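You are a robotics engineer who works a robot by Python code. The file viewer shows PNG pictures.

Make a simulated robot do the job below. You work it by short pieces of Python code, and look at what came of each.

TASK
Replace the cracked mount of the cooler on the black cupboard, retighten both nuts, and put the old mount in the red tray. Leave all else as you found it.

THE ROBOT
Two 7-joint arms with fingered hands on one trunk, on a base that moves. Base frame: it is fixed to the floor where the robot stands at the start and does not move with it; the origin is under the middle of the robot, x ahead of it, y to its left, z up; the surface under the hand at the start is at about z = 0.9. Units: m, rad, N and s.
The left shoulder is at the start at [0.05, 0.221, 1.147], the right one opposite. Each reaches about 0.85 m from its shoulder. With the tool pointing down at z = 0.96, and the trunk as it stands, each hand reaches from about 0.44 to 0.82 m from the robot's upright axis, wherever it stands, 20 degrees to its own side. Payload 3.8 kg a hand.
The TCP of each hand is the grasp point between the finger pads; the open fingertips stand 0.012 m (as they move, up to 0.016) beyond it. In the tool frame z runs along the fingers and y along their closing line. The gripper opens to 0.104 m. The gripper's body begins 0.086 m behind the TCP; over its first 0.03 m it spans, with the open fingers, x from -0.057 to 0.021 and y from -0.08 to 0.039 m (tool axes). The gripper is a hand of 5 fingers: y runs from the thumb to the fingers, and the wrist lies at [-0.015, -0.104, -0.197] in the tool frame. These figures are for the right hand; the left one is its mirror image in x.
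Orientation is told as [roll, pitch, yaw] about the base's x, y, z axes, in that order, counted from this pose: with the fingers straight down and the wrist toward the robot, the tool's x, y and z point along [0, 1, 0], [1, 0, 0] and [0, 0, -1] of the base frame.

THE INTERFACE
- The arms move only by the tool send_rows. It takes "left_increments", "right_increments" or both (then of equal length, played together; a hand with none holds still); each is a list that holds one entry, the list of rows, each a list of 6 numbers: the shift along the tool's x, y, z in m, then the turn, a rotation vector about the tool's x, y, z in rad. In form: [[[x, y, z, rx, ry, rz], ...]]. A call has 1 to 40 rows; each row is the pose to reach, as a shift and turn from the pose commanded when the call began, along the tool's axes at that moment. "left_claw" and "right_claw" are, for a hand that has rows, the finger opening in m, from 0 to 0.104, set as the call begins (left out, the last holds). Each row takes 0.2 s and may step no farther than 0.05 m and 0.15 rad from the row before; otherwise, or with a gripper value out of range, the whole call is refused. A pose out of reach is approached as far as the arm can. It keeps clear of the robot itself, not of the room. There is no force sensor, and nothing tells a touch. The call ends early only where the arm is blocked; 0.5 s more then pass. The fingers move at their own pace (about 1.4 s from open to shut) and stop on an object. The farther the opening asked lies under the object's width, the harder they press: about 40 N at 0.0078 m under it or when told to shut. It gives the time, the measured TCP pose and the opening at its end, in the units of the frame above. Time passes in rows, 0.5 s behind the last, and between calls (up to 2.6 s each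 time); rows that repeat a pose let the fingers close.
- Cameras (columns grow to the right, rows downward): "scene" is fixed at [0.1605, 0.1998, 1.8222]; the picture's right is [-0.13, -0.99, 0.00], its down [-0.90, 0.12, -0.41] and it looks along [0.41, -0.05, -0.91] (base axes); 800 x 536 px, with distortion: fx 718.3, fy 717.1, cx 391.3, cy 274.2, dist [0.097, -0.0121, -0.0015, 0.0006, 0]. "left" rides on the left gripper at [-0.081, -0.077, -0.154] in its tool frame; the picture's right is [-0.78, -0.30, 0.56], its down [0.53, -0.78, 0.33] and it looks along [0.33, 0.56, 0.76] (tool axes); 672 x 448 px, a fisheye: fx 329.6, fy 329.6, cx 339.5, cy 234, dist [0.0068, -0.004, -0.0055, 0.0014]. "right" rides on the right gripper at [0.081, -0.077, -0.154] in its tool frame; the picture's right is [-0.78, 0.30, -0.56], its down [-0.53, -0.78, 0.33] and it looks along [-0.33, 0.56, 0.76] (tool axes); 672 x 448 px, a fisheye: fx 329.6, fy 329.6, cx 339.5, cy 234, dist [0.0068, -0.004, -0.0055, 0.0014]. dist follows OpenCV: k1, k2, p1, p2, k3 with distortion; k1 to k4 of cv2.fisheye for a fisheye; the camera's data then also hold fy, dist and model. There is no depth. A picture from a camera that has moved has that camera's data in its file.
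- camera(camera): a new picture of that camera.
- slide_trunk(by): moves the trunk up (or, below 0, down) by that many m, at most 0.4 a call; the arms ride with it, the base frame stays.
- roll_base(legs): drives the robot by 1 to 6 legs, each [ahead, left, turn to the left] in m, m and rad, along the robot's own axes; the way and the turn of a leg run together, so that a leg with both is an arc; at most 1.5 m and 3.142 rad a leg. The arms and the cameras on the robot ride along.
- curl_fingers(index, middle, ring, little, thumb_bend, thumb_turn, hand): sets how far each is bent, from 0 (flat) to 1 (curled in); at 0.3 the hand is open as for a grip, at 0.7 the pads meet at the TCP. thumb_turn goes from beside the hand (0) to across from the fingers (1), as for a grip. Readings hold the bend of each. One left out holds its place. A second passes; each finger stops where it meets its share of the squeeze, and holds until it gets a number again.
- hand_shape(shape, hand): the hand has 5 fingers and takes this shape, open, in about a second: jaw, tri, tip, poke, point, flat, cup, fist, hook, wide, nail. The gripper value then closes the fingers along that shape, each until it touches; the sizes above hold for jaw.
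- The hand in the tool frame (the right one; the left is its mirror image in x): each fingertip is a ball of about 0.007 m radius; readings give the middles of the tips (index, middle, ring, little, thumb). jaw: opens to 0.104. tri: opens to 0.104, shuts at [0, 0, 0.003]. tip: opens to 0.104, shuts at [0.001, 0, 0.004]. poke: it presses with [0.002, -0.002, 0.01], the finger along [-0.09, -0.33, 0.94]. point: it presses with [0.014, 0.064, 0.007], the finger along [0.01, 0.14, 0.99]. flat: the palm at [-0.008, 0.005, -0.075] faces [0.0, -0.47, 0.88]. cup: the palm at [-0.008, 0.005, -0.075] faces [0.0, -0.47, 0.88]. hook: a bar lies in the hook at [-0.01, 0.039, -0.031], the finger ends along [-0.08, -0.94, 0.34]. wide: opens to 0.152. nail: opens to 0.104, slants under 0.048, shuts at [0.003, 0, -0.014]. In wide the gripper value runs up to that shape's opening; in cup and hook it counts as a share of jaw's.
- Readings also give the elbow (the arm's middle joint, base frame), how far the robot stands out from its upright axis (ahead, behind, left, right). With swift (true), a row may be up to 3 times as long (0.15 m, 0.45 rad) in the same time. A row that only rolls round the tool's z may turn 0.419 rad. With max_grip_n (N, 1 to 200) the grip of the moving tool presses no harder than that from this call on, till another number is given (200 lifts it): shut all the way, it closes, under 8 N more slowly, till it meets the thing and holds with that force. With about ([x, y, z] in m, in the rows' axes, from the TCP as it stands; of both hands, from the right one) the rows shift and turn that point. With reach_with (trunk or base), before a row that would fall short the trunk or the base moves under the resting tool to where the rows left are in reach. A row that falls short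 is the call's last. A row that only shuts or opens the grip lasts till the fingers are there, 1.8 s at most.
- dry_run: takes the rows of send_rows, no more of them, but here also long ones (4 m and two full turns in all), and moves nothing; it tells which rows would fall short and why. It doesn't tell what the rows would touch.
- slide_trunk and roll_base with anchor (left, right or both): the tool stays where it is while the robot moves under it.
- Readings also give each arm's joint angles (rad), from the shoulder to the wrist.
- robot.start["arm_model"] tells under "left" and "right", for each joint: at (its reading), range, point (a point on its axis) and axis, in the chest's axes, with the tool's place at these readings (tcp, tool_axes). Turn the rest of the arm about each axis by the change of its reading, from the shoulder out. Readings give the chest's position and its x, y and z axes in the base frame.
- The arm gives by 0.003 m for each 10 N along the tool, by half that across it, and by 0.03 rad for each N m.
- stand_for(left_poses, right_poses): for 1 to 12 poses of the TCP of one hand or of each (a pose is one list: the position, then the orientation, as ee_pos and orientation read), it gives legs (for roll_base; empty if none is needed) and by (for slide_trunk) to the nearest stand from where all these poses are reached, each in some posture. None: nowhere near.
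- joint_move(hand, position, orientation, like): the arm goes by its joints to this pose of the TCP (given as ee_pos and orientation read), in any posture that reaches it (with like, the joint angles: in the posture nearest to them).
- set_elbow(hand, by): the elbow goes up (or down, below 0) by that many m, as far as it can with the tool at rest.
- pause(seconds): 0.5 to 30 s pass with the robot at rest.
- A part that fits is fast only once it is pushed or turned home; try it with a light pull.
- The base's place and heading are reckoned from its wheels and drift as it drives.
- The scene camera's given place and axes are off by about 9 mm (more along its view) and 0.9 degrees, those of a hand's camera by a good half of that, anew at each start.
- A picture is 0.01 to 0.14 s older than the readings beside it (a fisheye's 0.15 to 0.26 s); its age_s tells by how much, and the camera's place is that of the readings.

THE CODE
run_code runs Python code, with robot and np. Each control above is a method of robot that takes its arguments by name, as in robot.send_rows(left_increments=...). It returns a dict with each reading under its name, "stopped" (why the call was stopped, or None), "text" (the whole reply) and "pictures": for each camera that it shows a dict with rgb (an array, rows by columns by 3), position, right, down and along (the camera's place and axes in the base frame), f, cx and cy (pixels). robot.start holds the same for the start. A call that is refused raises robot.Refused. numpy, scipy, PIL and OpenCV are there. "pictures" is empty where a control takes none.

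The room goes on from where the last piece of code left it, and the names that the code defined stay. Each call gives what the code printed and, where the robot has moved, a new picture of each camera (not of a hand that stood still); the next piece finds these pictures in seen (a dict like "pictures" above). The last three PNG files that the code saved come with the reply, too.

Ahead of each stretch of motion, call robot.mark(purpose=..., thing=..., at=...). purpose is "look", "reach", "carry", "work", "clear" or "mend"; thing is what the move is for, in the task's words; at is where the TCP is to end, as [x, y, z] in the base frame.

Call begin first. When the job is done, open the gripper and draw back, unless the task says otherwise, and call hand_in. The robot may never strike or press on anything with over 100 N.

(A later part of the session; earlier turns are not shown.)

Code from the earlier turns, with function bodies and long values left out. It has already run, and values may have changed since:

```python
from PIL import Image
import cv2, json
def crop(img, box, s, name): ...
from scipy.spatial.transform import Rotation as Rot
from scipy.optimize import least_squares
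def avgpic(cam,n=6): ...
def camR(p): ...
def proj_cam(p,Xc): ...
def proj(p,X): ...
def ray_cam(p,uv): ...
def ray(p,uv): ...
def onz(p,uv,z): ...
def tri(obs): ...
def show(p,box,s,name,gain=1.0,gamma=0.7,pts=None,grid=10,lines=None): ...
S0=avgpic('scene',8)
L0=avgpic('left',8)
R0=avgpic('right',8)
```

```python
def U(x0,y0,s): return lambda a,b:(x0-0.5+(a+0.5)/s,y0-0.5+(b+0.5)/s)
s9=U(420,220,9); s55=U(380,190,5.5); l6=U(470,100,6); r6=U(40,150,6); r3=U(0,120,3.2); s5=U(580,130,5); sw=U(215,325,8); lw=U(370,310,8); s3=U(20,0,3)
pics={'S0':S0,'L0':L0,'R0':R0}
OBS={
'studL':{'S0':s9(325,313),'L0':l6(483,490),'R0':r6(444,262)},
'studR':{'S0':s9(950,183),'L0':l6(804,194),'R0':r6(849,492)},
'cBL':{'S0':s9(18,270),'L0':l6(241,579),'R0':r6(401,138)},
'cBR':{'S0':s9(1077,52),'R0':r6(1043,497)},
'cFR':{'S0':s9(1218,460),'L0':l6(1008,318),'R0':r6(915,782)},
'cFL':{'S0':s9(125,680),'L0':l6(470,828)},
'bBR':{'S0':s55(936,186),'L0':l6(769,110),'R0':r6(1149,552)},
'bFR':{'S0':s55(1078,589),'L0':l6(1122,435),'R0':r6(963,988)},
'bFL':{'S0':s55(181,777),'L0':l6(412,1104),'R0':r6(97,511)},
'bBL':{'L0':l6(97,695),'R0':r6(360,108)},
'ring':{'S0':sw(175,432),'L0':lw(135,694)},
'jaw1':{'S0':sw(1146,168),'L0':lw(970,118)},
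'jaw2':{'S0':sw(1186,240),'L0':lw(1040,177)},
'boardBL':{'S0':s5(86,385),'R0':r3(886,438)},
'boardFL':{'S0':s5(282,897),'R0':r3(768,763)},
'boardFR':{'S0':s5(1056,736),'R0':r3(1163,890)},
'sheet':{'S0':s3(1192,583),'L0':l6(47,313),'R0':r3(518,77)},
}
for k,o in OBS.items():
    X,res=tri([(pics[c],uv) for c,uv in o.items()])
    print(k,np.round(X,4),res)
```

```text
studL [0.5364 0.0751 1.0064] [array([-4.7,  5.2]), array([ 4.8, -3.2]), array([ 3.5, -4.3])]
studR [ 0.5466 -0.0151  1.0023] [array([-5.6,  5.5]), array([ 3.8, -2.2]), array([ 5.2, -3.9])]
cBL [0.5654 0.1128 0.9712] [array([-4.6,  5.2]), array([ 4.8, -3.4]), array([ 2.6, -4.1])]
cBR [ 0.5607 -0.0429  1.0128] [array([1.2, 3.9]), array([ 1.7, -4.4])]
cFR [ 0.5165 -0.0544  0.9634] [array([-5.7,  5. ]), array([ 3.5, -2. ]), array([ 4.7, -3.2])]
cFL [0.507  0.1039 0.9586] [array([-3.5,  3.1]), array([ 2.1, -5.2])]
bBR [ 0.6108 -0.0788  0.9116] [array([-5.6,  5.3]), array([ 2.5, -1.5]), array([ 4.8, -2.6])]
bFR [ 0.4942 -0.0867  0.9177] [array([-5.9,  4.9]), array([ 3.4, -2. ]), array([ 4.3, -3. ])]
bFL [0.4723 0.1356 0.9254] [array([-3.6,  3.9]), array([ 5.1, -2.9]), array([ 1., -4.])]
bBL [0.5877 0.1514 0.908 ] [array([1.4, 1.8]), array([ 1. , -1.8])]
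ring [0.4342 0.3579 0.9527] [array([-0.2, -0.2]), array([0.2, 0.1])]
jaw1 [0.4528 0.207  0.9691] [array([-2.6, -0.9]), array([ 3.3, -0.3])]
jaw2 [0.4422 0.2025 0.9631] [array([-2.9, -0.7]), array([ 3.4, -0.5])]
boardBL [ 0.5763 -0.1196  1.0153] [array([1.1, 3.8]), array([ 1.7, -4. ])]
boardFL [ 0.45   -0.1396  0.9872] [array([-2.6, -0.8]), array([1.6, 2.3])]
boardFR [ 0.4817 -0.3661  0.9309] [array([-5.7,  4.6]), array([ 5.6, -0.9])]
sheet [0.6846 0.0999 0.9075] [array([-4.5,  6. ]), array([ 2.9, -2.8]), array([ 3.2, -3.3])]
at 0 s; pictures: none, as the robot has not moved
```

```python
camof={'S0':'scene','L0':'left','R0':'right'}
CAL={'scene':np.zeros(6),'left':np.zeros(6),'right':np.zeros(6)}
def corr(p,c,extra=None):
    R=camR(p); q=dict(p)
    pos=p['position']+R@c[:3]; R2=R@Rot.from_rotvec(c[3:]).as_matrix()
    if extra is not None:
        pos=pos+extra[:3]; R2=Rot.from_rotvec(extra[3:]).as_matrix()@R2
    q['position']=pos;q['right'],q['down'],q['along']=R2.T
    return q
SAMEZ=[['studL','studR'],['cBL','cBR','cFR','cFL'],['bBR','bFR','bFL','bBL'],['boardBL','boardFL','boardFR'],['jaw1','jaw2']]
PT={};EX={}
def BA(verbose=True,sp=0.0006,sr=0.0015,extra_res=None):
    names=[k for k in OBS]
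    hp=[k for k in pics if camof[k]!='scene' and any(k in o for o in OBS.values())]
    x0=[CAL['scene'],CAL['left'],CAL['right']]+[EX.get(k,np.zeros(6)) for k in hp]
    for k in names:
        x0.append(PT[k] if k in PT else tri([(pics[c],uv) for c,uv in OBS[k].items()])[0])
    x0=np.concatenate(x0)
    n0=18+6*len(hp)
    bypic={c:[(i,OBS[k][c]) for i,k in enumerate(names) if c in OBS[k]] for c in pics}
    bypic={c:(np.array([a for a,b in v]),np.array([b for a,b in v])) for c,v in bypic.items() if v}
    slim={c:{k:v for k,v in pics[c].items() if k not in('rgb','f32')} for c in bypic}
    def unpack(x):
        cal={'scene':x[:6],'left':x[6:12],'right':x[12:18]}
        ex={k:x[18+6*i:24+6*i] for i,k in enumerate(hp)}
        return cal,ex,x[n0:].reshape(-1,3)
    def f(x):
        cal,ex,X=unpack(x);r=[]
        for c,(idx,uv) in bypic.items():
            r.append(((proj(corr(slim[c],cal[camof[c]],ex.get(c)),X[idx])-uv)/0.4).ravel())
        r.append(cal['scene']/np.array([.005,.005,.009,.009,.009,.009]))
        for h in('left','right'): r.append(cal[h]/np.array([.003,.003,.005,.006,.006,.006]))
        for k in hp: r.append(ex[k]/np.array([sp]*3+[sr]*3))
        for g in SAMEZ:
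            z=np.array([X[names.index(k),2] for k in g if k in names]); r.append((z-z.mean())/0.0002)
        if extra_res: r.append(np.ravel(extra_res(dict(zip(names,X)),cal)))
        return np.concatenate(r)
    s=least_squares(f,x0,loss='soft_l1',f_scale=2.0,x_scale=0.001)
    cal,ex,X=unpack(s.x)
    CAL.update({k:v.copy() for k,v in cal.items()});EX.update({k:v.copy() for k,v in ex.items()});PT.update({k:v.copy() for k,v in zip(names,X)})
    cov=np.linalg.inv(s.jac.T@s.jac);sd=np.sqrt(np.diag(cov))
    if verbose:
        for i,(k,v) in enumerate(cal.items()): print(k,np.round(v,4),'sd',np.round(sd[6*i:6*i+6],4))
        for i,k in enumerate(names):
            print(k,np.round(X[i],4),'sd',np.round(sd[n0+3*i:n0+3*i+3]*1000,1),{c:np.round(proj(C(c),X[i])[0]-uv,1).tolist() for c,uv in OBS[k].items()})
    return s
def C(c): return corr(pics[c],CAL[camof[c]],EX.get(c))
s=BA()
for a,b in[('studL','studR'),('cBL','cBR'),('cFL','cFR'),('cBL','cFL'),('bFL','bFR'),('bBL','bBR'),('bBL','bFL'),('jaw1','jaw2'),('boardFL','boardFR'),('boardFL','boardBL')]:
    d=PT[a]-PT[b];print(a,b,round(np.linalg.norm(d),4),round(np.degrees(np.arctan2(d[1],d[0])),2))
```

```text
scene [-0.0029  0.0028  0.0045 -0.0078 -0.0068 -0.0009] sd [0.0037 0.0036 0.0077 0.0043 0.0043 0.004 ]
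left [ 0.0015  0.002  -0.0014  0.0031  0.0008  0.0028] sd [0.0025 0.0025 0.0037 0.0044 0.0044 0.0041]
right [ 0.0027 -0.0025  0.0009  0.0013 -0.0024  0.0004] sd [0.0028 0.0025 0.0036 0.0042 0.0044 0.004 ]
studL [0.5366 0.0781 0.9992] sd [4.1 2.7 6.8] {'S0': [-0.0, -0.0], 'L0': [0.0, 0.0], 'R0': [0.0, -0.0]}
studR [ 0.5449 -0.0121  0.9992] sd [4.2 3.1 6.8] {'S0': [0.1, 0.2], 'L0': [0.1, 0.1], 'R0': [0.1, -0.3]}
cBL [0.567  0.1165 0.961 ] sd [4.5 2.8 7.4] {'S0': [-0.6, -0.0], 'L0': [0.2, -0.1], 'R0': [0.2, 0.2]}
cBR [ 0.5822 -0.0448  0.9609] sd [4.7 3.4 7.4] {'S0': [-0.1, -0.1], 'R0': [0.0, 0.1]}
cFR [ 0.5145 -0.0512  0.9609] sd [4.  3.4 7.4] {'S0': [-0.0, -0.2], 'L0': [0.3, -0.1], 'R0': [-0.2, -0.1]}
cFL [0.5002 0.1092 0.961 ] sd [3.8 2.7 7.4] {'S0': [0.6, 0.1], 'L0': [-0.5, 0.1]}
bBR [ 0.6072 -0.0744  0.912 ] sd [5.1 3.8 8.2] {'S0': [0.1, 0.0], 'L0': [-0.1, 0.2], 'R0': [0.1, -0.1]}
bFR [ 0.4929 -0.0844  0.912 ] sd [3.9 3.9 8.2] {'S0': [-0.1, 0.2], 'L0': [-0.1, 0.0], 'R0': [0.3, -0.1]}
bFL [0.4727 0.1401 0.9119] sd [3.7 2.9 8.2] {'S0': [-0.1, 0.0], 'L0': [0.2, -0.2], 'R0': [-0.2, 0.0]}
bBL [0.5867 0.1503 0.912 ] sd [4.9 3.1 8.2] {'L0': [-0.0, -0.2], 'R0': [-0.2, 0.1]}
ring [0.4353 0.3727 0.9203] sd [3.6 5.2 8.4] {'S0': [-0.2, -0.2], 'L0': [0.2, 0.1]}
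jaw1 [0.4596 0.2141 0.9178] sd [3.6 3.4 8.5] {'S0': [0.1, 0.0], 'L0': [-0.1, 0.0]}
jaw2 [0.4464 0.2088 0.9178] sd [3.5 3.4 8.5] {'S0': [0.2, 0.1], 'L0': [-0.2, 0.0]}
boardBL [ 0.6229 -0.1438  0.917 ] sd [5.5 4.6 8.5] {'S0': [0.1, -0.4], 'R0': [-0.4, 0.2]}
boardFL [ 0.4642 -0.1567  0.917 ] sd [3.7 4.6 8.5] {'S0': [-0.3, -0.0], 'R0': [0.2, 0.2]}
boardFR [ 0.4836 -0.367   0.917 ] sd [4.2 7.6 8.5] {'S0': [0.1, 0.0], 'R0': [-0.1, -0.1]}
sheet [0.6853 0.1034 0.9009] sd [6.2 3.1 8.7] {'S0': [0.1, 0.3], 'L0': [-0.1, -0.0], 'R0': [0.1, -0.1]}
studL studR 0.0906 95.29
cBL cBR 0.162 95.38
cFL cFR 0.161 95.1
cBL cFL 0.0672 6.2
bFL bFR 0.2254 95.15
bBL bBR 0.2257 95.22
bBL bFL 0.1145 5.1
jaw1 jaw2 0.0141 21.82
boardFL boardFR 0.2111 95.27
boardFL boardBL 0.1593 -175.34
at 0 s; pictures: none, as the robot has not moved
```

```python
RB=np.array([[0,1,0],[1,0,0],[0,0,-1.]]).T
def Rof(rpy): return Rot.from_euler('xyz',rpy).as_matrix()@RB
def Ryaw(deg): return Rof([0,0,np.radians(deg)])
def rpyof(R): return Rot.from_matrix(R@RB.T).as_euler('xyz')
LAST={k:v for k,v in robot.start.items() if k not in('pictures','arm_model')}
def meas(h): return np.array(LAST[h+'_ee_pos']),Rof(LAST[h+'_orientation'])
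CMD={h:meas(h) for h in('left','right')}
CMD['left']=(CMD['left'][0],Ryaw(0));CMD['right']=(CMD['right'][0],Ryaw(0))
def rows_for(h,poses,start=None):
    p0,R0_=start if start else CMD[h]
    return [list(map(float,np.r_[R0_.T@(p-p0),Rot.from_matrix(R0_.T@R).as_rotvec()])) for p,R in poses]
def dry(h,poses,**kw):
    r=robot.dry_run(**{h+'_increments':[rows_for(h,poses)]},**kw)
    return r
for h in('left','right'):
  for nm in('studL','studR'):
    for sg in(1,-1):
        p=PT[nm]*[1,1,1]
        poses=[(p,Ryaw(0))]+[(p,Ryaw(sg*a)) for a in range(15,181,15)]
        r=dry(h,poses)
        print(h,nm,sg,r['text'][:700]);print()
```

```text
left studL 1 left hand would fall short: row 11, 12, 13 (row 11: joint 3, 6, 7 at its end (1 is at the shoulder); short by 0.001 m and 0.105 rad; another posture of the arm reaches the last pose; with reach_with the robot looks for a place from which the rows are in reach)
left fingertips at the last pose, as now bent (base frame): [[0.479, 0.085, 0.997], [0.478, 0.068, 0.996], [0.477, 0.051, 1.0], [0.48, 0.036, 1.019], [0.596, 0.079, 0.998]]

left studL -1 every row is in reach
left fingertips at the last pose, as now bent (base frame): [[0.479, 0.085, 0.997], [0.478, 0.068, 0.996], [0.477, 0.051, 1.0], [0.48, 0.036, 1.019], [0.596, 0.079, 0.998]]

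left studR 1 left hand would fall short: row 6, 7, 8, 9, 10, 11, 12, 13 (row 6: the arm would meet the other arm; short by 0.0 m and 0.157 rad; no clear posture reaches the last pose from here; it does with the base 0.1 m ahead and 0.0 to the left; it does with the tool turned by [0.0, -0.524, 0.0] rad about the base axes; with reach_with the robot looks for a place from which the rows are in reach)
left fingertips at the last pose, as now bent (base frame): [[0.487, -0.005, 0.997], [0.486, -0.022, 0.996], [0.485, -0.039, 1.0], [0.488, -0.054, 1.019], [0.604, -0.011, 0.998]]

left studR -1 left hand would fall short: row 12, 13 (row 12: joint 6 at its end (1 is at the shoulder); short by 0.002 m and 0.279 rad; no clear posture reaches the last pose from here; it does with the base 0.1 m ahead and 0.0 to the left; it does with the tool turned by [0.0, -0.524, 0.0] rad about the base axes; with reach_with the robot looks for a place from which the rows are in reach)
left fingertips at the last pose, as now bent (base frame): [[0.487, -0.005, 0.997], [0.486, -0.022, 0.996], [0.485, -0.039, 1.0], [0.488, -0.054, 1.019], [0.604, -0.011, 0.998]]

right studL 1 right hand would fall short: row 6, 7, 8, 9, 10, 11, 12, 13 (row 6: joint 7 at its end (1 is at the shoulder); short by 0.0 m and 0.297 rad; no clear posture reaches the last pose from here; it does with the base 0.071 m ahead and 0.071 to the left; it does with the tool turned by [0.0, -0.524, 0.0] rad about the base axes; with reach_with the robot looks for a place from which the rows are in reach)
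right fingertips at the last pose, as now bent (base frame): [[0.478, 0.071, 0.997], [0.477, 0.088, 0.996], [0.477, 0.105, 1.0], [0.479, 0.12, 1.019], [0.595, 0.077, 0.998]]

right studL -1 right hand would fall short: row 7, 8, 9, 10, 11, 12, 13 (row 7: joint 2, 6 at its end (1 is at the shoulder); short by 0.001 m and 0.105 rad; no clear posture reaches the last pose from here; it does with the base 0.071 m ahead and 0.071 to the left; it does with the tool turned by [0.0, -0.524, 0.0] rad about the base axes; with reach_with the robot looks for a place from which the rows are in reach)
right fingertips at the last pose, as now bent (base frame): [[0.478, 0.071, 0.997], [0.477, 0.088, 0.996], [0.477, 0.105, 1.0], [0.479, 0.12, 1.019], [0.595, 0.077, 0.998]]

right studR 1 right hand would fall short: row 5, 6, 7, 8, 9, 10, 11, 12, 13 (row 5: joint 7 at its end (1 is at the shoulder); short by 0.0 m and 0.122 rad; no clear posture reaches the last pose from here; it does with the base 0.1 m ahead and 0.0 to the left; it does with the tool turned by [0.0, -0.524, 0.0] rad about the base axes; with reach_with the robot looks for a place from which the rows are in reach)
right fingertips at the last pose, as now bent (base frame): [[0.486, -0.02, 0.997], [0.485, -0.003, 0.996], [0.485, 0.014, 1.0], [0.487, 0.029, 1.019], [0.603, -0.013, 0.998]]

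right studR -1 right hand would fall short: row 10, 11, 12, 13 (row 10: joint 2, 3, 6 at its end (1 is at the shoulder); short by 0.001 m and 0.279 rad; no clear posture reaches the last pose from here; it does with the base 0.1 m ahead and 0.0 to the left; it does with the tool turned by [0.0, -0.524, 0.0] rad about the base axes; with reach_with the robot looks for a place from which the rows are in reach)
right fingertips at the last pose, as now bent (base frame): [[0.486, -0.02, 0.997], [0.485, -0.003, 0.996], [0.485, 0.014, 1.0], [0.487, 0.029, 1.019], [0.603, -0.013, 0.998]]
at 0 s; pictures: scene
```

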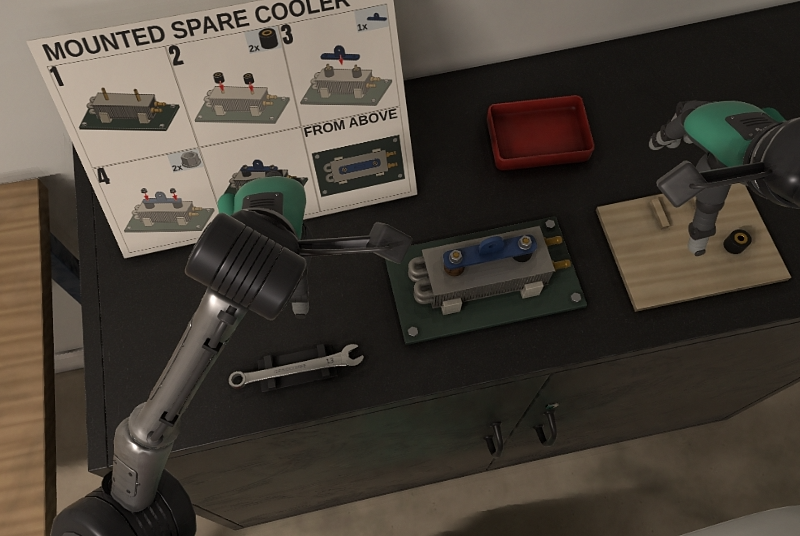

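```python
cS=C('S0');cL=C('L0')
for nm,a,b in [('bar1 back L',sw(388,248),lw(268,458)),('bar1 back R',sw(446,240),lw(322,433)),('bar2 back L',sw(815,160),lw(638,232)),('bar2 back R',sw(872,152),lw(690,205)),('base FL',sw(378,537),None),('base FR',sw(982,408),None),('base BL',sw(340,286),None)]:
    if b: print(nm,tri([(cS,a),(cL,b)]))
    else: print(nm,onz(cS,a,0.904))
for a in [sw(300,378),sw(300,455),sw(600,311),sw(600,394),sw(800,268),sw(800,354),sw(175,432),sw(1115,230),sw(107,432),sw(243,432),sw(130,432),sw(221,432)]:
    print(np.round(onz(cS,a,0.918),4))
for a in [lw(260,590),lw(300,668),lw(500,457),lw(540,530),lw(700,327),lw(745,413),lw(135,694)]:
    print('L',np.round(onz(cL,a,0.918),4))
```

```text
bar1 back L (array([0.4634359 , 0.33847439, 0.91454893]), [array([-0.2, -0.2]), array([0.2, 0.1])])
bar1 back R (array([0.46387574, 0.32911378, 0.91280019]), [array([-0., -0.]), array([0., 0.])])
bar2 back L (array([0.46996108, 0.2683351 , 0.91228313]), [array([-0.1, -0. ]), array([0.1, 0. ])])
bar2 back R (array([0.46959481, 0.25879543, 0.91376622]), [array([-0., -0.]), array([0., 0.])])
base FL [0.41827338 0.34393506 0.904     ]
base FR [0.42685949 0.24535372 0.904     ]
base BL [0.4612152  0.34800076 0.904     ]
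[0.442  0.3529 0.918 ]
[0.4293 0.3534 0.918 ]
[0.4469 0.3044 0.918 ]
[0.4331 0.3053 0.918 ]
[0.4499 0.2718 0.918 ]
[0.4355 0.273  0.918 ]
[0.4358 0.373  0.918 ]
[0.4497 0.2204 0.918 ]
[0.4372 0.3837 0.918 ]
[0.4343 0.3622 0.918 ]
[0.4367 0.3801 0.918 ]
[0.4348 0.3657 0.918 ]
L [0.4437 0.3469 0.918 ]
L [0.4292 0.3454 0.918 ]
L [0.447  0.3016 0.918 ]
L [0.4337 0.3002 0.918 ]
L [0.4512 0.2645 0.918 ]
L [0.436  0.2637 0.918 ]
L [0.4358 0.3741 0.918 ]
at 0 s; pictures: none, as the robot has not moved
```

```python
LOG=[]
def interp(a,b,s):
    (p0,R0_),(p1,R1)=a,b
    return (p0+(p1-p0)*s, R0_@Rot.from_rotvec(Rot.from_matrix(R0_.T@R1).as_rotvec()*s).as_matrix())
def path(h,wps,v=0.03,w=0.12,start=None,ease=True,n=None):
    """smooth path through waypoints (corners rounded a little); v,w peak per row"""
    P_=[start if start else CMD[h]]+[(np.array(p,float),R) for p,R in wps]
    seg=[max(np.linalg.norm(b[0]-a[0])/v,np.linalg.norm(Rot.from_matrix(a[1].T@b[1]).as_rotvec())/w,1e-6) for a,b in zip(P_,P_[1:])]
    cum=np.r_[0,np.cumsum(seg)];T=cum[-1]
    ramp=min(2.0,T/2) if ease else 0
    N=n if n else max(1,int(np.ceil(T+ramp)))
    t=np.linspace(0,1,N+1)[1:];a=min(0.5,ramp/(T+ramp)) if ramp else 0
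    def prof(t):
        if a==0: return t
        k=1/(1-a)
        return k*t*t/(2*a) if t<a else (1-k*(1-t)**2/(2*a) if t>1-a else k*(t-a/2))
    out=[]
    for ti in t:
        s=prof(ti)*T;i=min(np.searchsorted(cum,s,side='right')-1,len(seg)-1)
        out.append(interp(P_[i],P_[i+1],min(1,(s-cum[i])/seg[i])))
    return out
def upd(r):
    LAST.update({k:v for k,v in r.items() if k not in('pictures','arm_model')})
def send(left=None,right=None,lc=None,rc=None,quiet=False,**kw):
    a={};n=max(len(left or []),len(right or []))
    for h,ps,c in(('left',left,lc),('right',right,rc)):
        if ps:
            ps=ps+[ps[-1]]*(n-len(ps))
            a[h+'_increments']=[rows_for(h,ps)]
            if c is not None: a[h+'_claw']=float(c)
    r=robot.send_rows(**a,**kw);upd(r)
    for h,ps in(('left',left),('right',right)):
        if ps:
            CMD[h]=ps[-1]
            p,R=meas(h)
            e=p-CMD[h][0];er=Rot.from_matrix(R@CMD[h][1].T).as_rotvec()
            LOG.append((r['t'],h,CMD[h],p,R,r[h+'_grip_width']))
            if not quiet or r['stopped']: print(f"t={r['t']} {h} cmd",np.round(CMD[h][0],4),np.round(np.degrees(rpyof(CMD[h][1])),1),'err mm',np.round(e*1000,1),'deg',np.round(np.degrees(er),2),'grip',r[h+'_grip_width'])
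    if r['stopped']: print('STOPPED',r['stopped'],r['text'])
    return r
def hold(h,n=1): return [CMD[h]]*n
def snap(name,cam,n=5):
    p=avgpic(cam,n);pics[name]=p;camof[name]=cam
    if cam!='scene': p['cmd']=CMD[cam];p['meas']=meas(cam);p['tips']=np.array(LAST[cam+'_fingertips'])
    return p
pics['L0']['cmd']=CMD['left'];pics['R0']['cmd']=CMD['right']
for k,h in(('L0','left'),('R0','right')): pics[k]['meas']=meas(h);pics[k]['tips']=np.array(LAST[h+'_fingertips'])
robot.mark(purpose='reach',thing='spanner',at=[0.4414,0.288,0.9175])
r=send(left=path('left',[([0.4414,0.288,1.02],Ryaw(5))]),lc=0.045)
print(r['text']);print(r['pictures'].keys())
p=snap('L1','left');print(p['position'],(p['position']-CMD['left'][0])@CMD['left'][1])
show(p,(0,0,672,448),2,'a.png',grid=20)
```

```text
t=1.9 left cmd [0.4414 0.288  1.02  ] [0. 0. 5.] err mm [-0.1  0.2  0.5] deg [-0.01  0.06  0.04] grip 0.0456
t: 1.9
left_ee_pos: [0.4413, 0.2882, 1.0205]
left_orientation: [0.0, 0.001, 0.088]
left_grip_width: 0.0456
left_shape: jaw
left_bend: [0.53, 0.53, 0.52, 0.52, 0.51, 1.0]
left_fingertips: [[-0.0059, 0.029, 0.0041], [0.0106, 0.0303, 0.0027], [0.0272, 0.0293, -0.0009], [0.0426, 0.0316, -0.0124], [0.0006, -0.0309, 0.0028]]
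left_joint angles: [0.99, 1.468, -0.571, 2.321, 1.208, -1.417, 0.897]
left_elbow: [0.1038, 0.5116, 1.1345]
right_ee_pos: [0.4829, -0.1171, 1.1946]
right_orientation: [-0.001, 0.002, 0.001]
right_grip_width: 0.1036
right_shape: jaw
right_bend: [0.3, 0.3, 0.3, 0.3, 0.3, 0.97]
right_fingertips: [[0.0061, 0.058, 0.0031], [-0.0104, 0.0586, 0.004], [-0.0286, 0.0588, -0.0001], [-0.0429, 0.0563, -0.0193], [0.0004, -0.0592, 0.0015]]
right_joint angles: [1.885, 0.682, -1.005, 1.857, -1.864, 1.901, -2.121]
right_elbow: [0.2877, -0.3863, 1.2036]
left joints allow a turn about the tool's z of: [3.665, -0.698]
trunk travel left (down, up): [-0.225, 0.231]
robot x, y, heading: [-0.0018, -0.0042, -0.003]
stands out: [0.559, 0.316, 0.581, 0.462]
chest position: [0.0123, -0.0004, 1.1512]
chest axes: [[0.9897, -0.0001, -0.1428], [0.0, 1.0, -0.0001], [0.1428, 0.0001, 0.9897]]
dict_keys([])
[0.3727 0.2004 1.176 ] [-0.08127906 -0.07607342 -0.156     ]
at 2 s; pictures: scene, left, a.png
```

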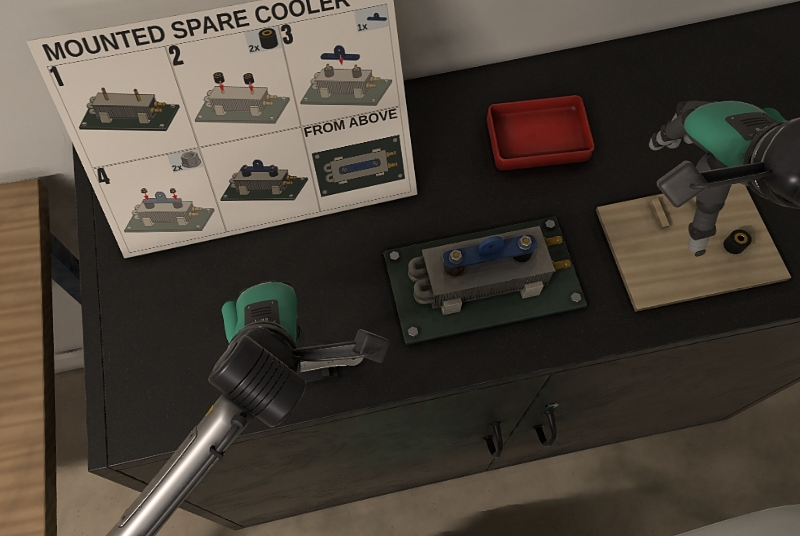

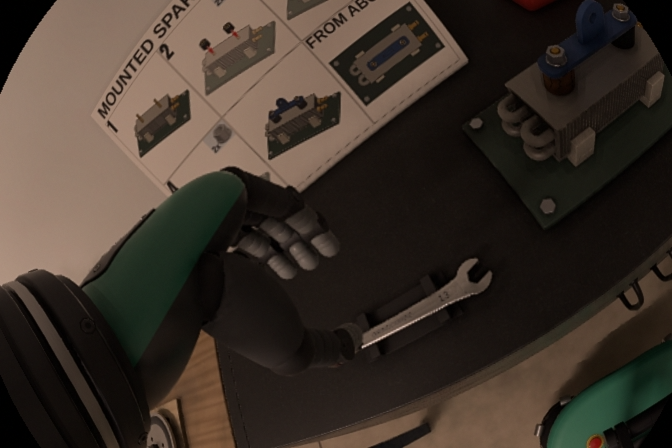

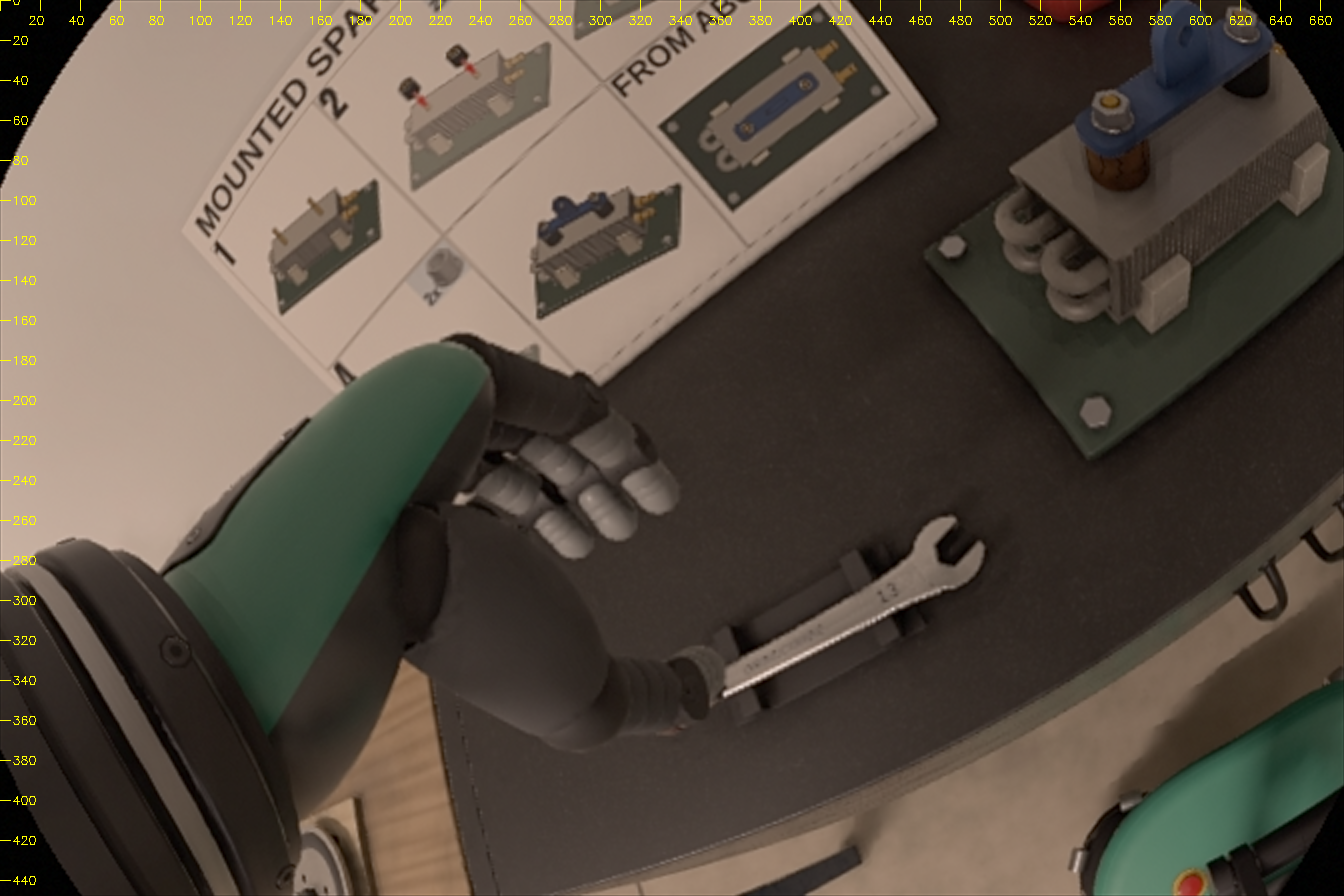

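```python
def pred(c,names=None):
    names=names or list(PT); return proj(C(c),np.array([PT[k] for k in names]))
show(pics['L1'],(500,0,660,125),8,'a.png',pts=pred('L1'))
show(pics['L1'],(340,240,510,370),7,'b.png',pts=pred('L1'))
show(pics['L1'],(440,40,620,240),6,'c.png',pts=pred('L1'))
```

```text
at 2 s; pictures: a.png, b.png, c.png
```

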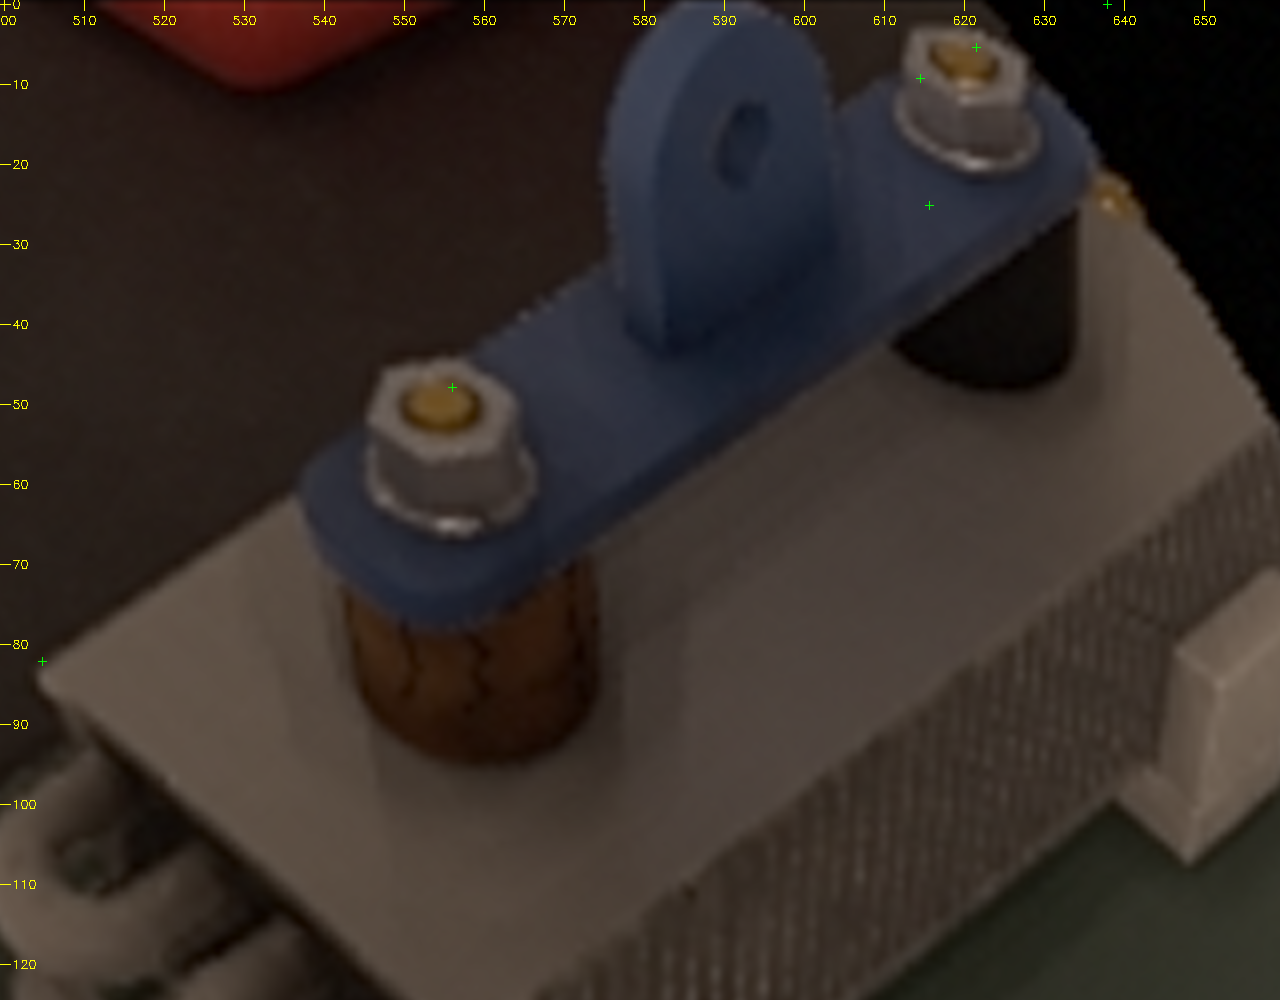

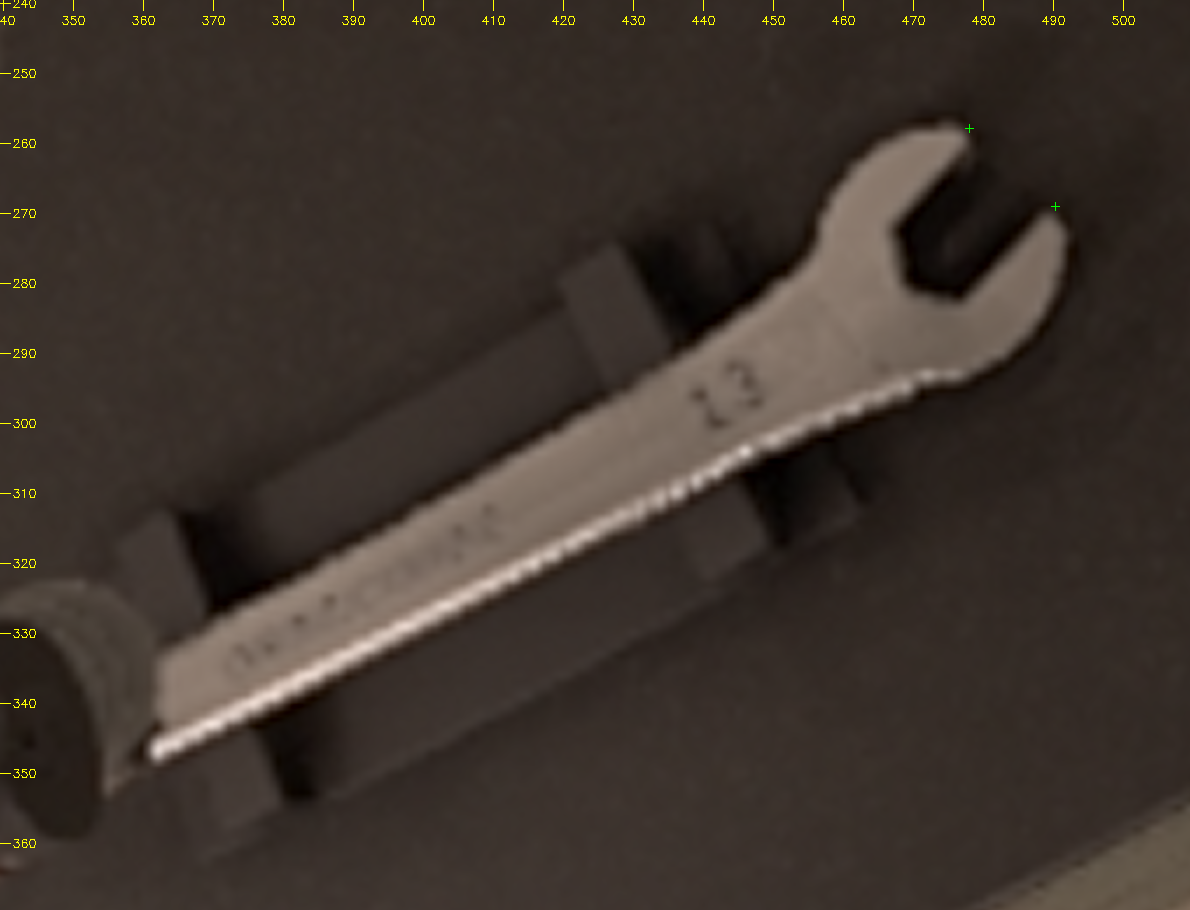

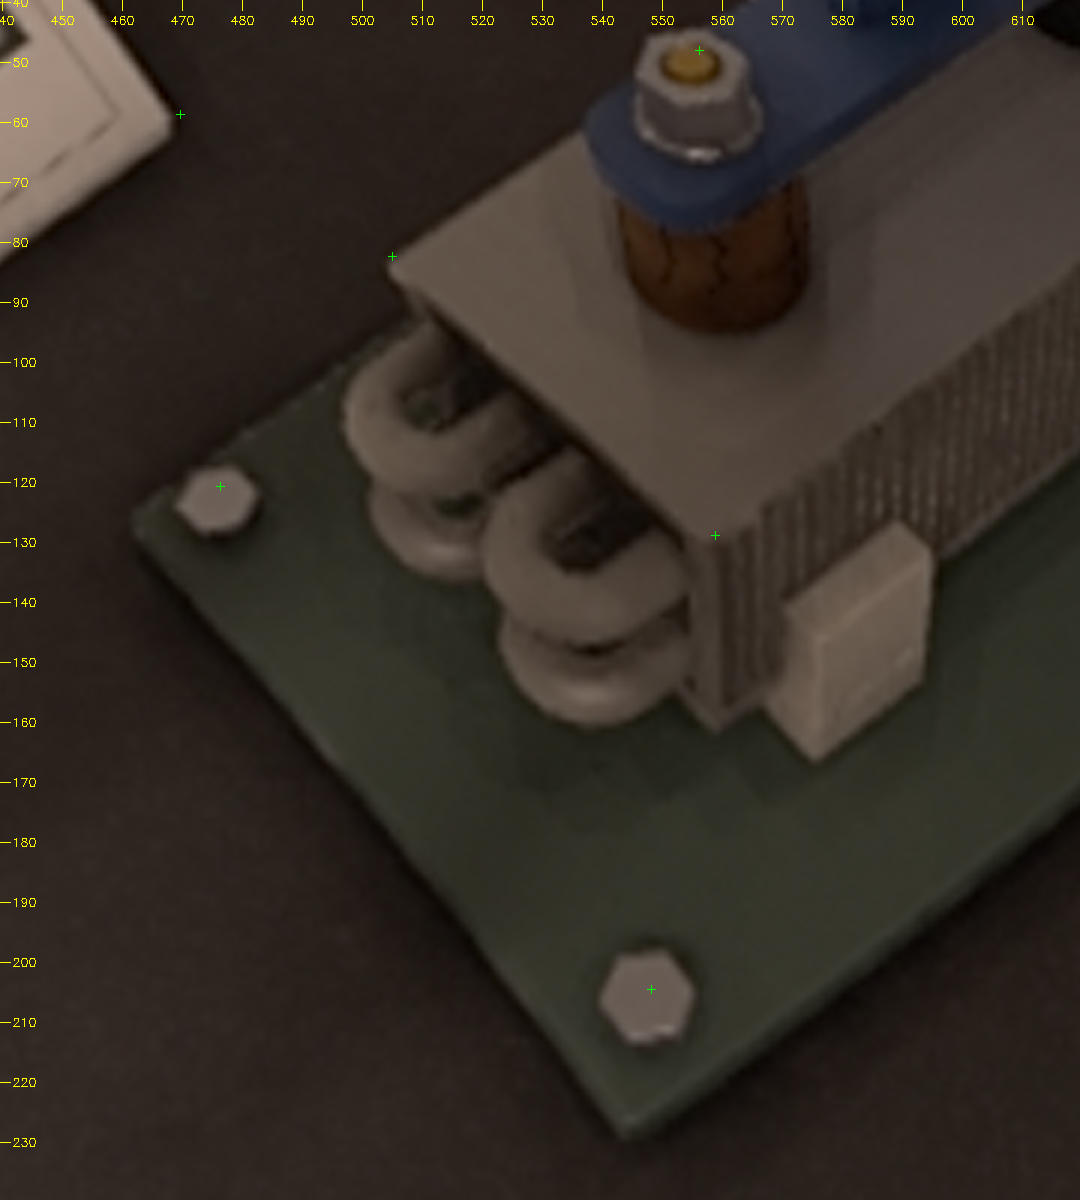

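```python
a8=U(500,0,8);b7=U(340,240,7);c6=U(440,40,6)
OBS['studL']['L1']=a8(441,403);OBS['studR']['L1']=a8(966,58)
OBS['cBL']['L1']=a8(36,677);OBS['bBL']['L1']=c6(217,498);OBS['bFL']['L1']=c6(647,993);OBS['sheet']['L1']=c6(174,126)
OBS['jaw1']['L1']=b7(968,140);OBS['jaw2']['L1']=b7(1050,211)
OBS['bar2BR']={'S0':sw(872,152),'L0':lw(690,205),'L1':b7(620,241)}
OBS['bar1BR']={'S0':sw(446,240),'L0':lw(322,433),'L1':b7(168,508)}
SAMEZ.append(['bar1BR','bar2BR'])
MOUNT={'left':(np.array([-0.081,-0.077,-0.154]),None),'right':(np.array([0.081,-0.077,-0.154]),None)}
for k in('L0','L1','R0'):
    p=pics[k];pm,Rm=p['meas']
    print(k,(p['position']-pm)@Rm,np.round(Rm.T@camR(p),4).T.tolist())
s=BA(sp=0.0008)
def circ(c,X,r,n=40):
    v=X-c['position'];v/=np.linalg.norm(v);a=np.cross(v,[0.3,0.2,1]);a/=np.linalg.norm(a);b=np.cross(v,a)
    t=np.linspace(0,2*np.pi,n);return proj(c,X+r*(np.outer(np.cos(t),a)+np.outer(np.sin(t),b)))
def tipl(k):
    pm,Rm=pics[k]['meas'];return [circ(C(k),pm+Rm@t,0.007) for t in pics[k]['tips']]
show(pics['L1'],(230,190,390,380),6,'a.png',lines=tipl('L1'))
```

```text
L0 [-0.08065713 -0.07611541 -0.15436296] [[-0.7734, -0.2977, 0.5597], [0.5377, -0.7757, 0.3305], [0.3358, 0.5566, 0.7599]]
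L1 [-0.08143125 -0.07620645 -0.15542387] [[-0.7758, -0.2968, 0.5568], [0.5356, -0.7762, 0.3326], [0.3335, 0.5563, 0.7612]]
R0 [ 0.07962318 -0.0785305  -0.15512295] [[-0.7778, 0.2942, -0.5554], [-0.5325, -0.7778, 0.3338], [-0.3338, 0.5554, 0.7617]]
scene [-0.003   0.0032 -0.0013 -0.0071 -0.0084 -0.0012] sd [0.0036 0.0036 0.005  0.0041 0.0041 0.0039]
left [ 0.0013  0.0024 -0.0004  0.0049 -0.001   0.0037] sd [0.0024 0.0025 0.0034 0.0041 0.0036 0.0038]
right [ 0.003  -0.0024  0.0021  0.0022 -0.0014  0.0007] sd [0.0027 0.0024 0.0033 0.0041 0.0042 0.0039]
studL [0.5391 0.0785 0.9951] sd [3.2 2.6 4.2] {'S0': [-0.0, -0.0], 'L0': [-0.0, 0.0], 'R0': [-0.0, -0.1], 'L1': [0.1, -0.0]}
studR [ 0.5475 -0.0127  0.9951] sd [3.3 2.7 4.2] {'S0': [0.1, 0.2], 'L0': [0.1, 0.0], 'R0': [0.1, -0.3], 'L1': [-0.0, 0.1]}
cBL [0.5701 0.1173 0.9561] sd [3.4 2.7 4.5] {'S0': [-0.5, -0.0], 'L0': [0.2, 0.0], 'R0': [0.2, 0.2], 'L1': [-0.0, -0.0]}
cBR [ 0.5855 -0.0458  0.9561] sd [3.6 2.9 4.5] {'S0': [-0.1, -0.1], 'R0': [0.0, 0.1]}
cFR [ 0.517  -0.0522  0.956 ] sd [3.3 2.9 4.5] {'S0': [-0.1, -0.2], 'L0': [0.3, -0.1], 'R0': [-0.2, -0.0]}
cFL [0.5025 0.1099 0.9561] sd [3.2 2.6 4.5] {'S0': [0.6, 0.1], 'L0': [-0.5, 0.1]}
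bBR [ 0.6109 -0.0757  0.9065] sd [3.8 3.2 4.8] {'S0': [0.1, 0.0], 'L0': [-0.1, 0.1], 'R0': [0.1, -0.1]}
bFR [ 0.4952 -0.0858  0.9065] sd [3.3 3.1 4.8] {'S0': [-0.2, 0.2], 'L0': [-0.0, -0.0], 'R0': [0.3, -0.0]}
bFL [0.4748 0.141  0.9065] sd [3.2 2.7 4.8] {'S0': [0.0, -0.1], 'L0': [0.2, -0.3], 'R0': [-0.1, 0.0], 'L1': [-0.1, 0.2]}
bBL [0.59   0.1516 0.9065] sd [3.7 2.8 4.8] {'L0': [-0.0, -0.0], 'R0': [-0.2, 0.1], 'L1': [-0.0, -0.2]}
ring [0.437  0.3768 0.914 ] sd [3.4 3.6 5.6] {'S0': [-0.2, -0.2], 'L0': [0.3, 0.2]}
jaw1 [0.4616 0.2161 0.9108] sd [3.3 2.8 5.5] {'S0': [0.2, 0.2], 'L0': [-0.1, 0.2], 'L1': [-0.1, -0.2]}
jaw2 [0.4487 0.2108 0.9108] sd [3.2 2.8 5.5] {'S0': [0.2, -0.0], 'L0': [-0.3, -0.1], 'L1': [0.1, 0.2]}
boardBL [ 0.6267 -0.1458  0.9117] sd [4.2 3.5 5.6] {'S0': [0.2, -0.4], 'R0': [-0.4, 0.2]}
boardFL [ 0.4661 -0.1589  0.9118] sd [3.4 3.4 5.6] {'S0': [-0.3, -0.1], 'R0': [0.2, 0.2]}
boardFR [ 0.4858 -0.3714  0.9118] sd [3.8 5.  5.6] {'S0': [0.1, 0.0], 'R0': [-0.1, -0.1]}
sheet [0.6904 0.1043 0.8946] sd [4.2 3.  5.1] {'S0': [0.0, 0.2], 'L0': [-0.3, 0.2], 'R0': [0.2, -0.2], 'L1': [0.3, -0.1]}
bar2BR [0.4722 0.2615 0.9058] sd [3.3 3.  5.1] {'S0': [-0.1, 0.0], 'L0': [0.1, -0.1], 'L1': [-0.0, 0.1]}
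bar1BR [0.466  0.3327 0.9058] sd [3.3 3.4 5.1] {'S0': [-0.0, 0.1], 'L0': [0.1, 0.0], 'L1': [-0.1, -0.1]}
at 2 s; pictures: a.png
```

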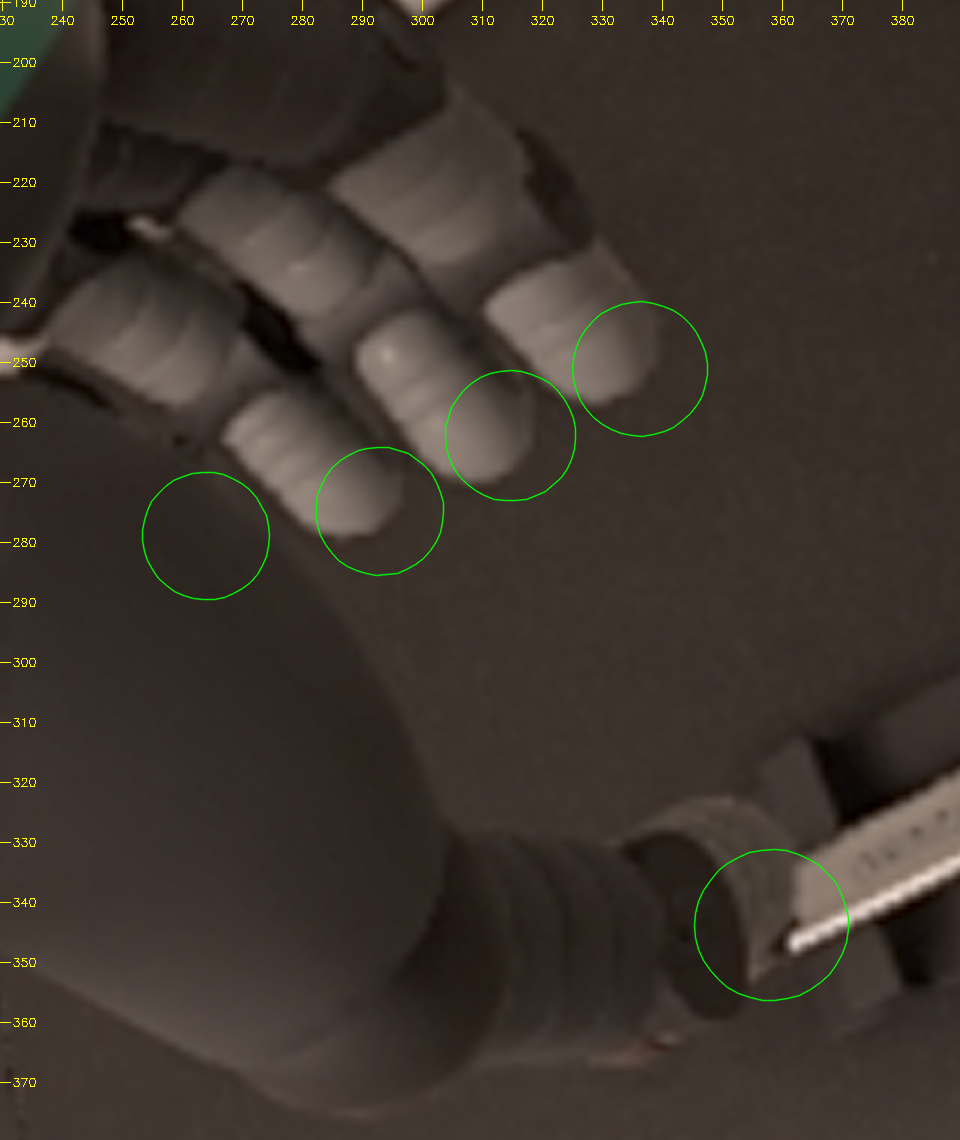

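```python
show(pics['R0'],(270,170,450,420),4.5,'a.png',lines=tipl('R0'))
pm,Rm=pics['R0']['meas']
show(pics['S0'],(630,90,760,270),6,'b.png',lines=[circ(C('S0'),pm+Rm@t,0.007) for t in pics['R0']['tips']])
show(pics['L0'],(230,170,410,420),4.5,'c.png',lines=tipl('L0'))
```

```text
at 2 s; pictures: a.png, b.png, c.png
```

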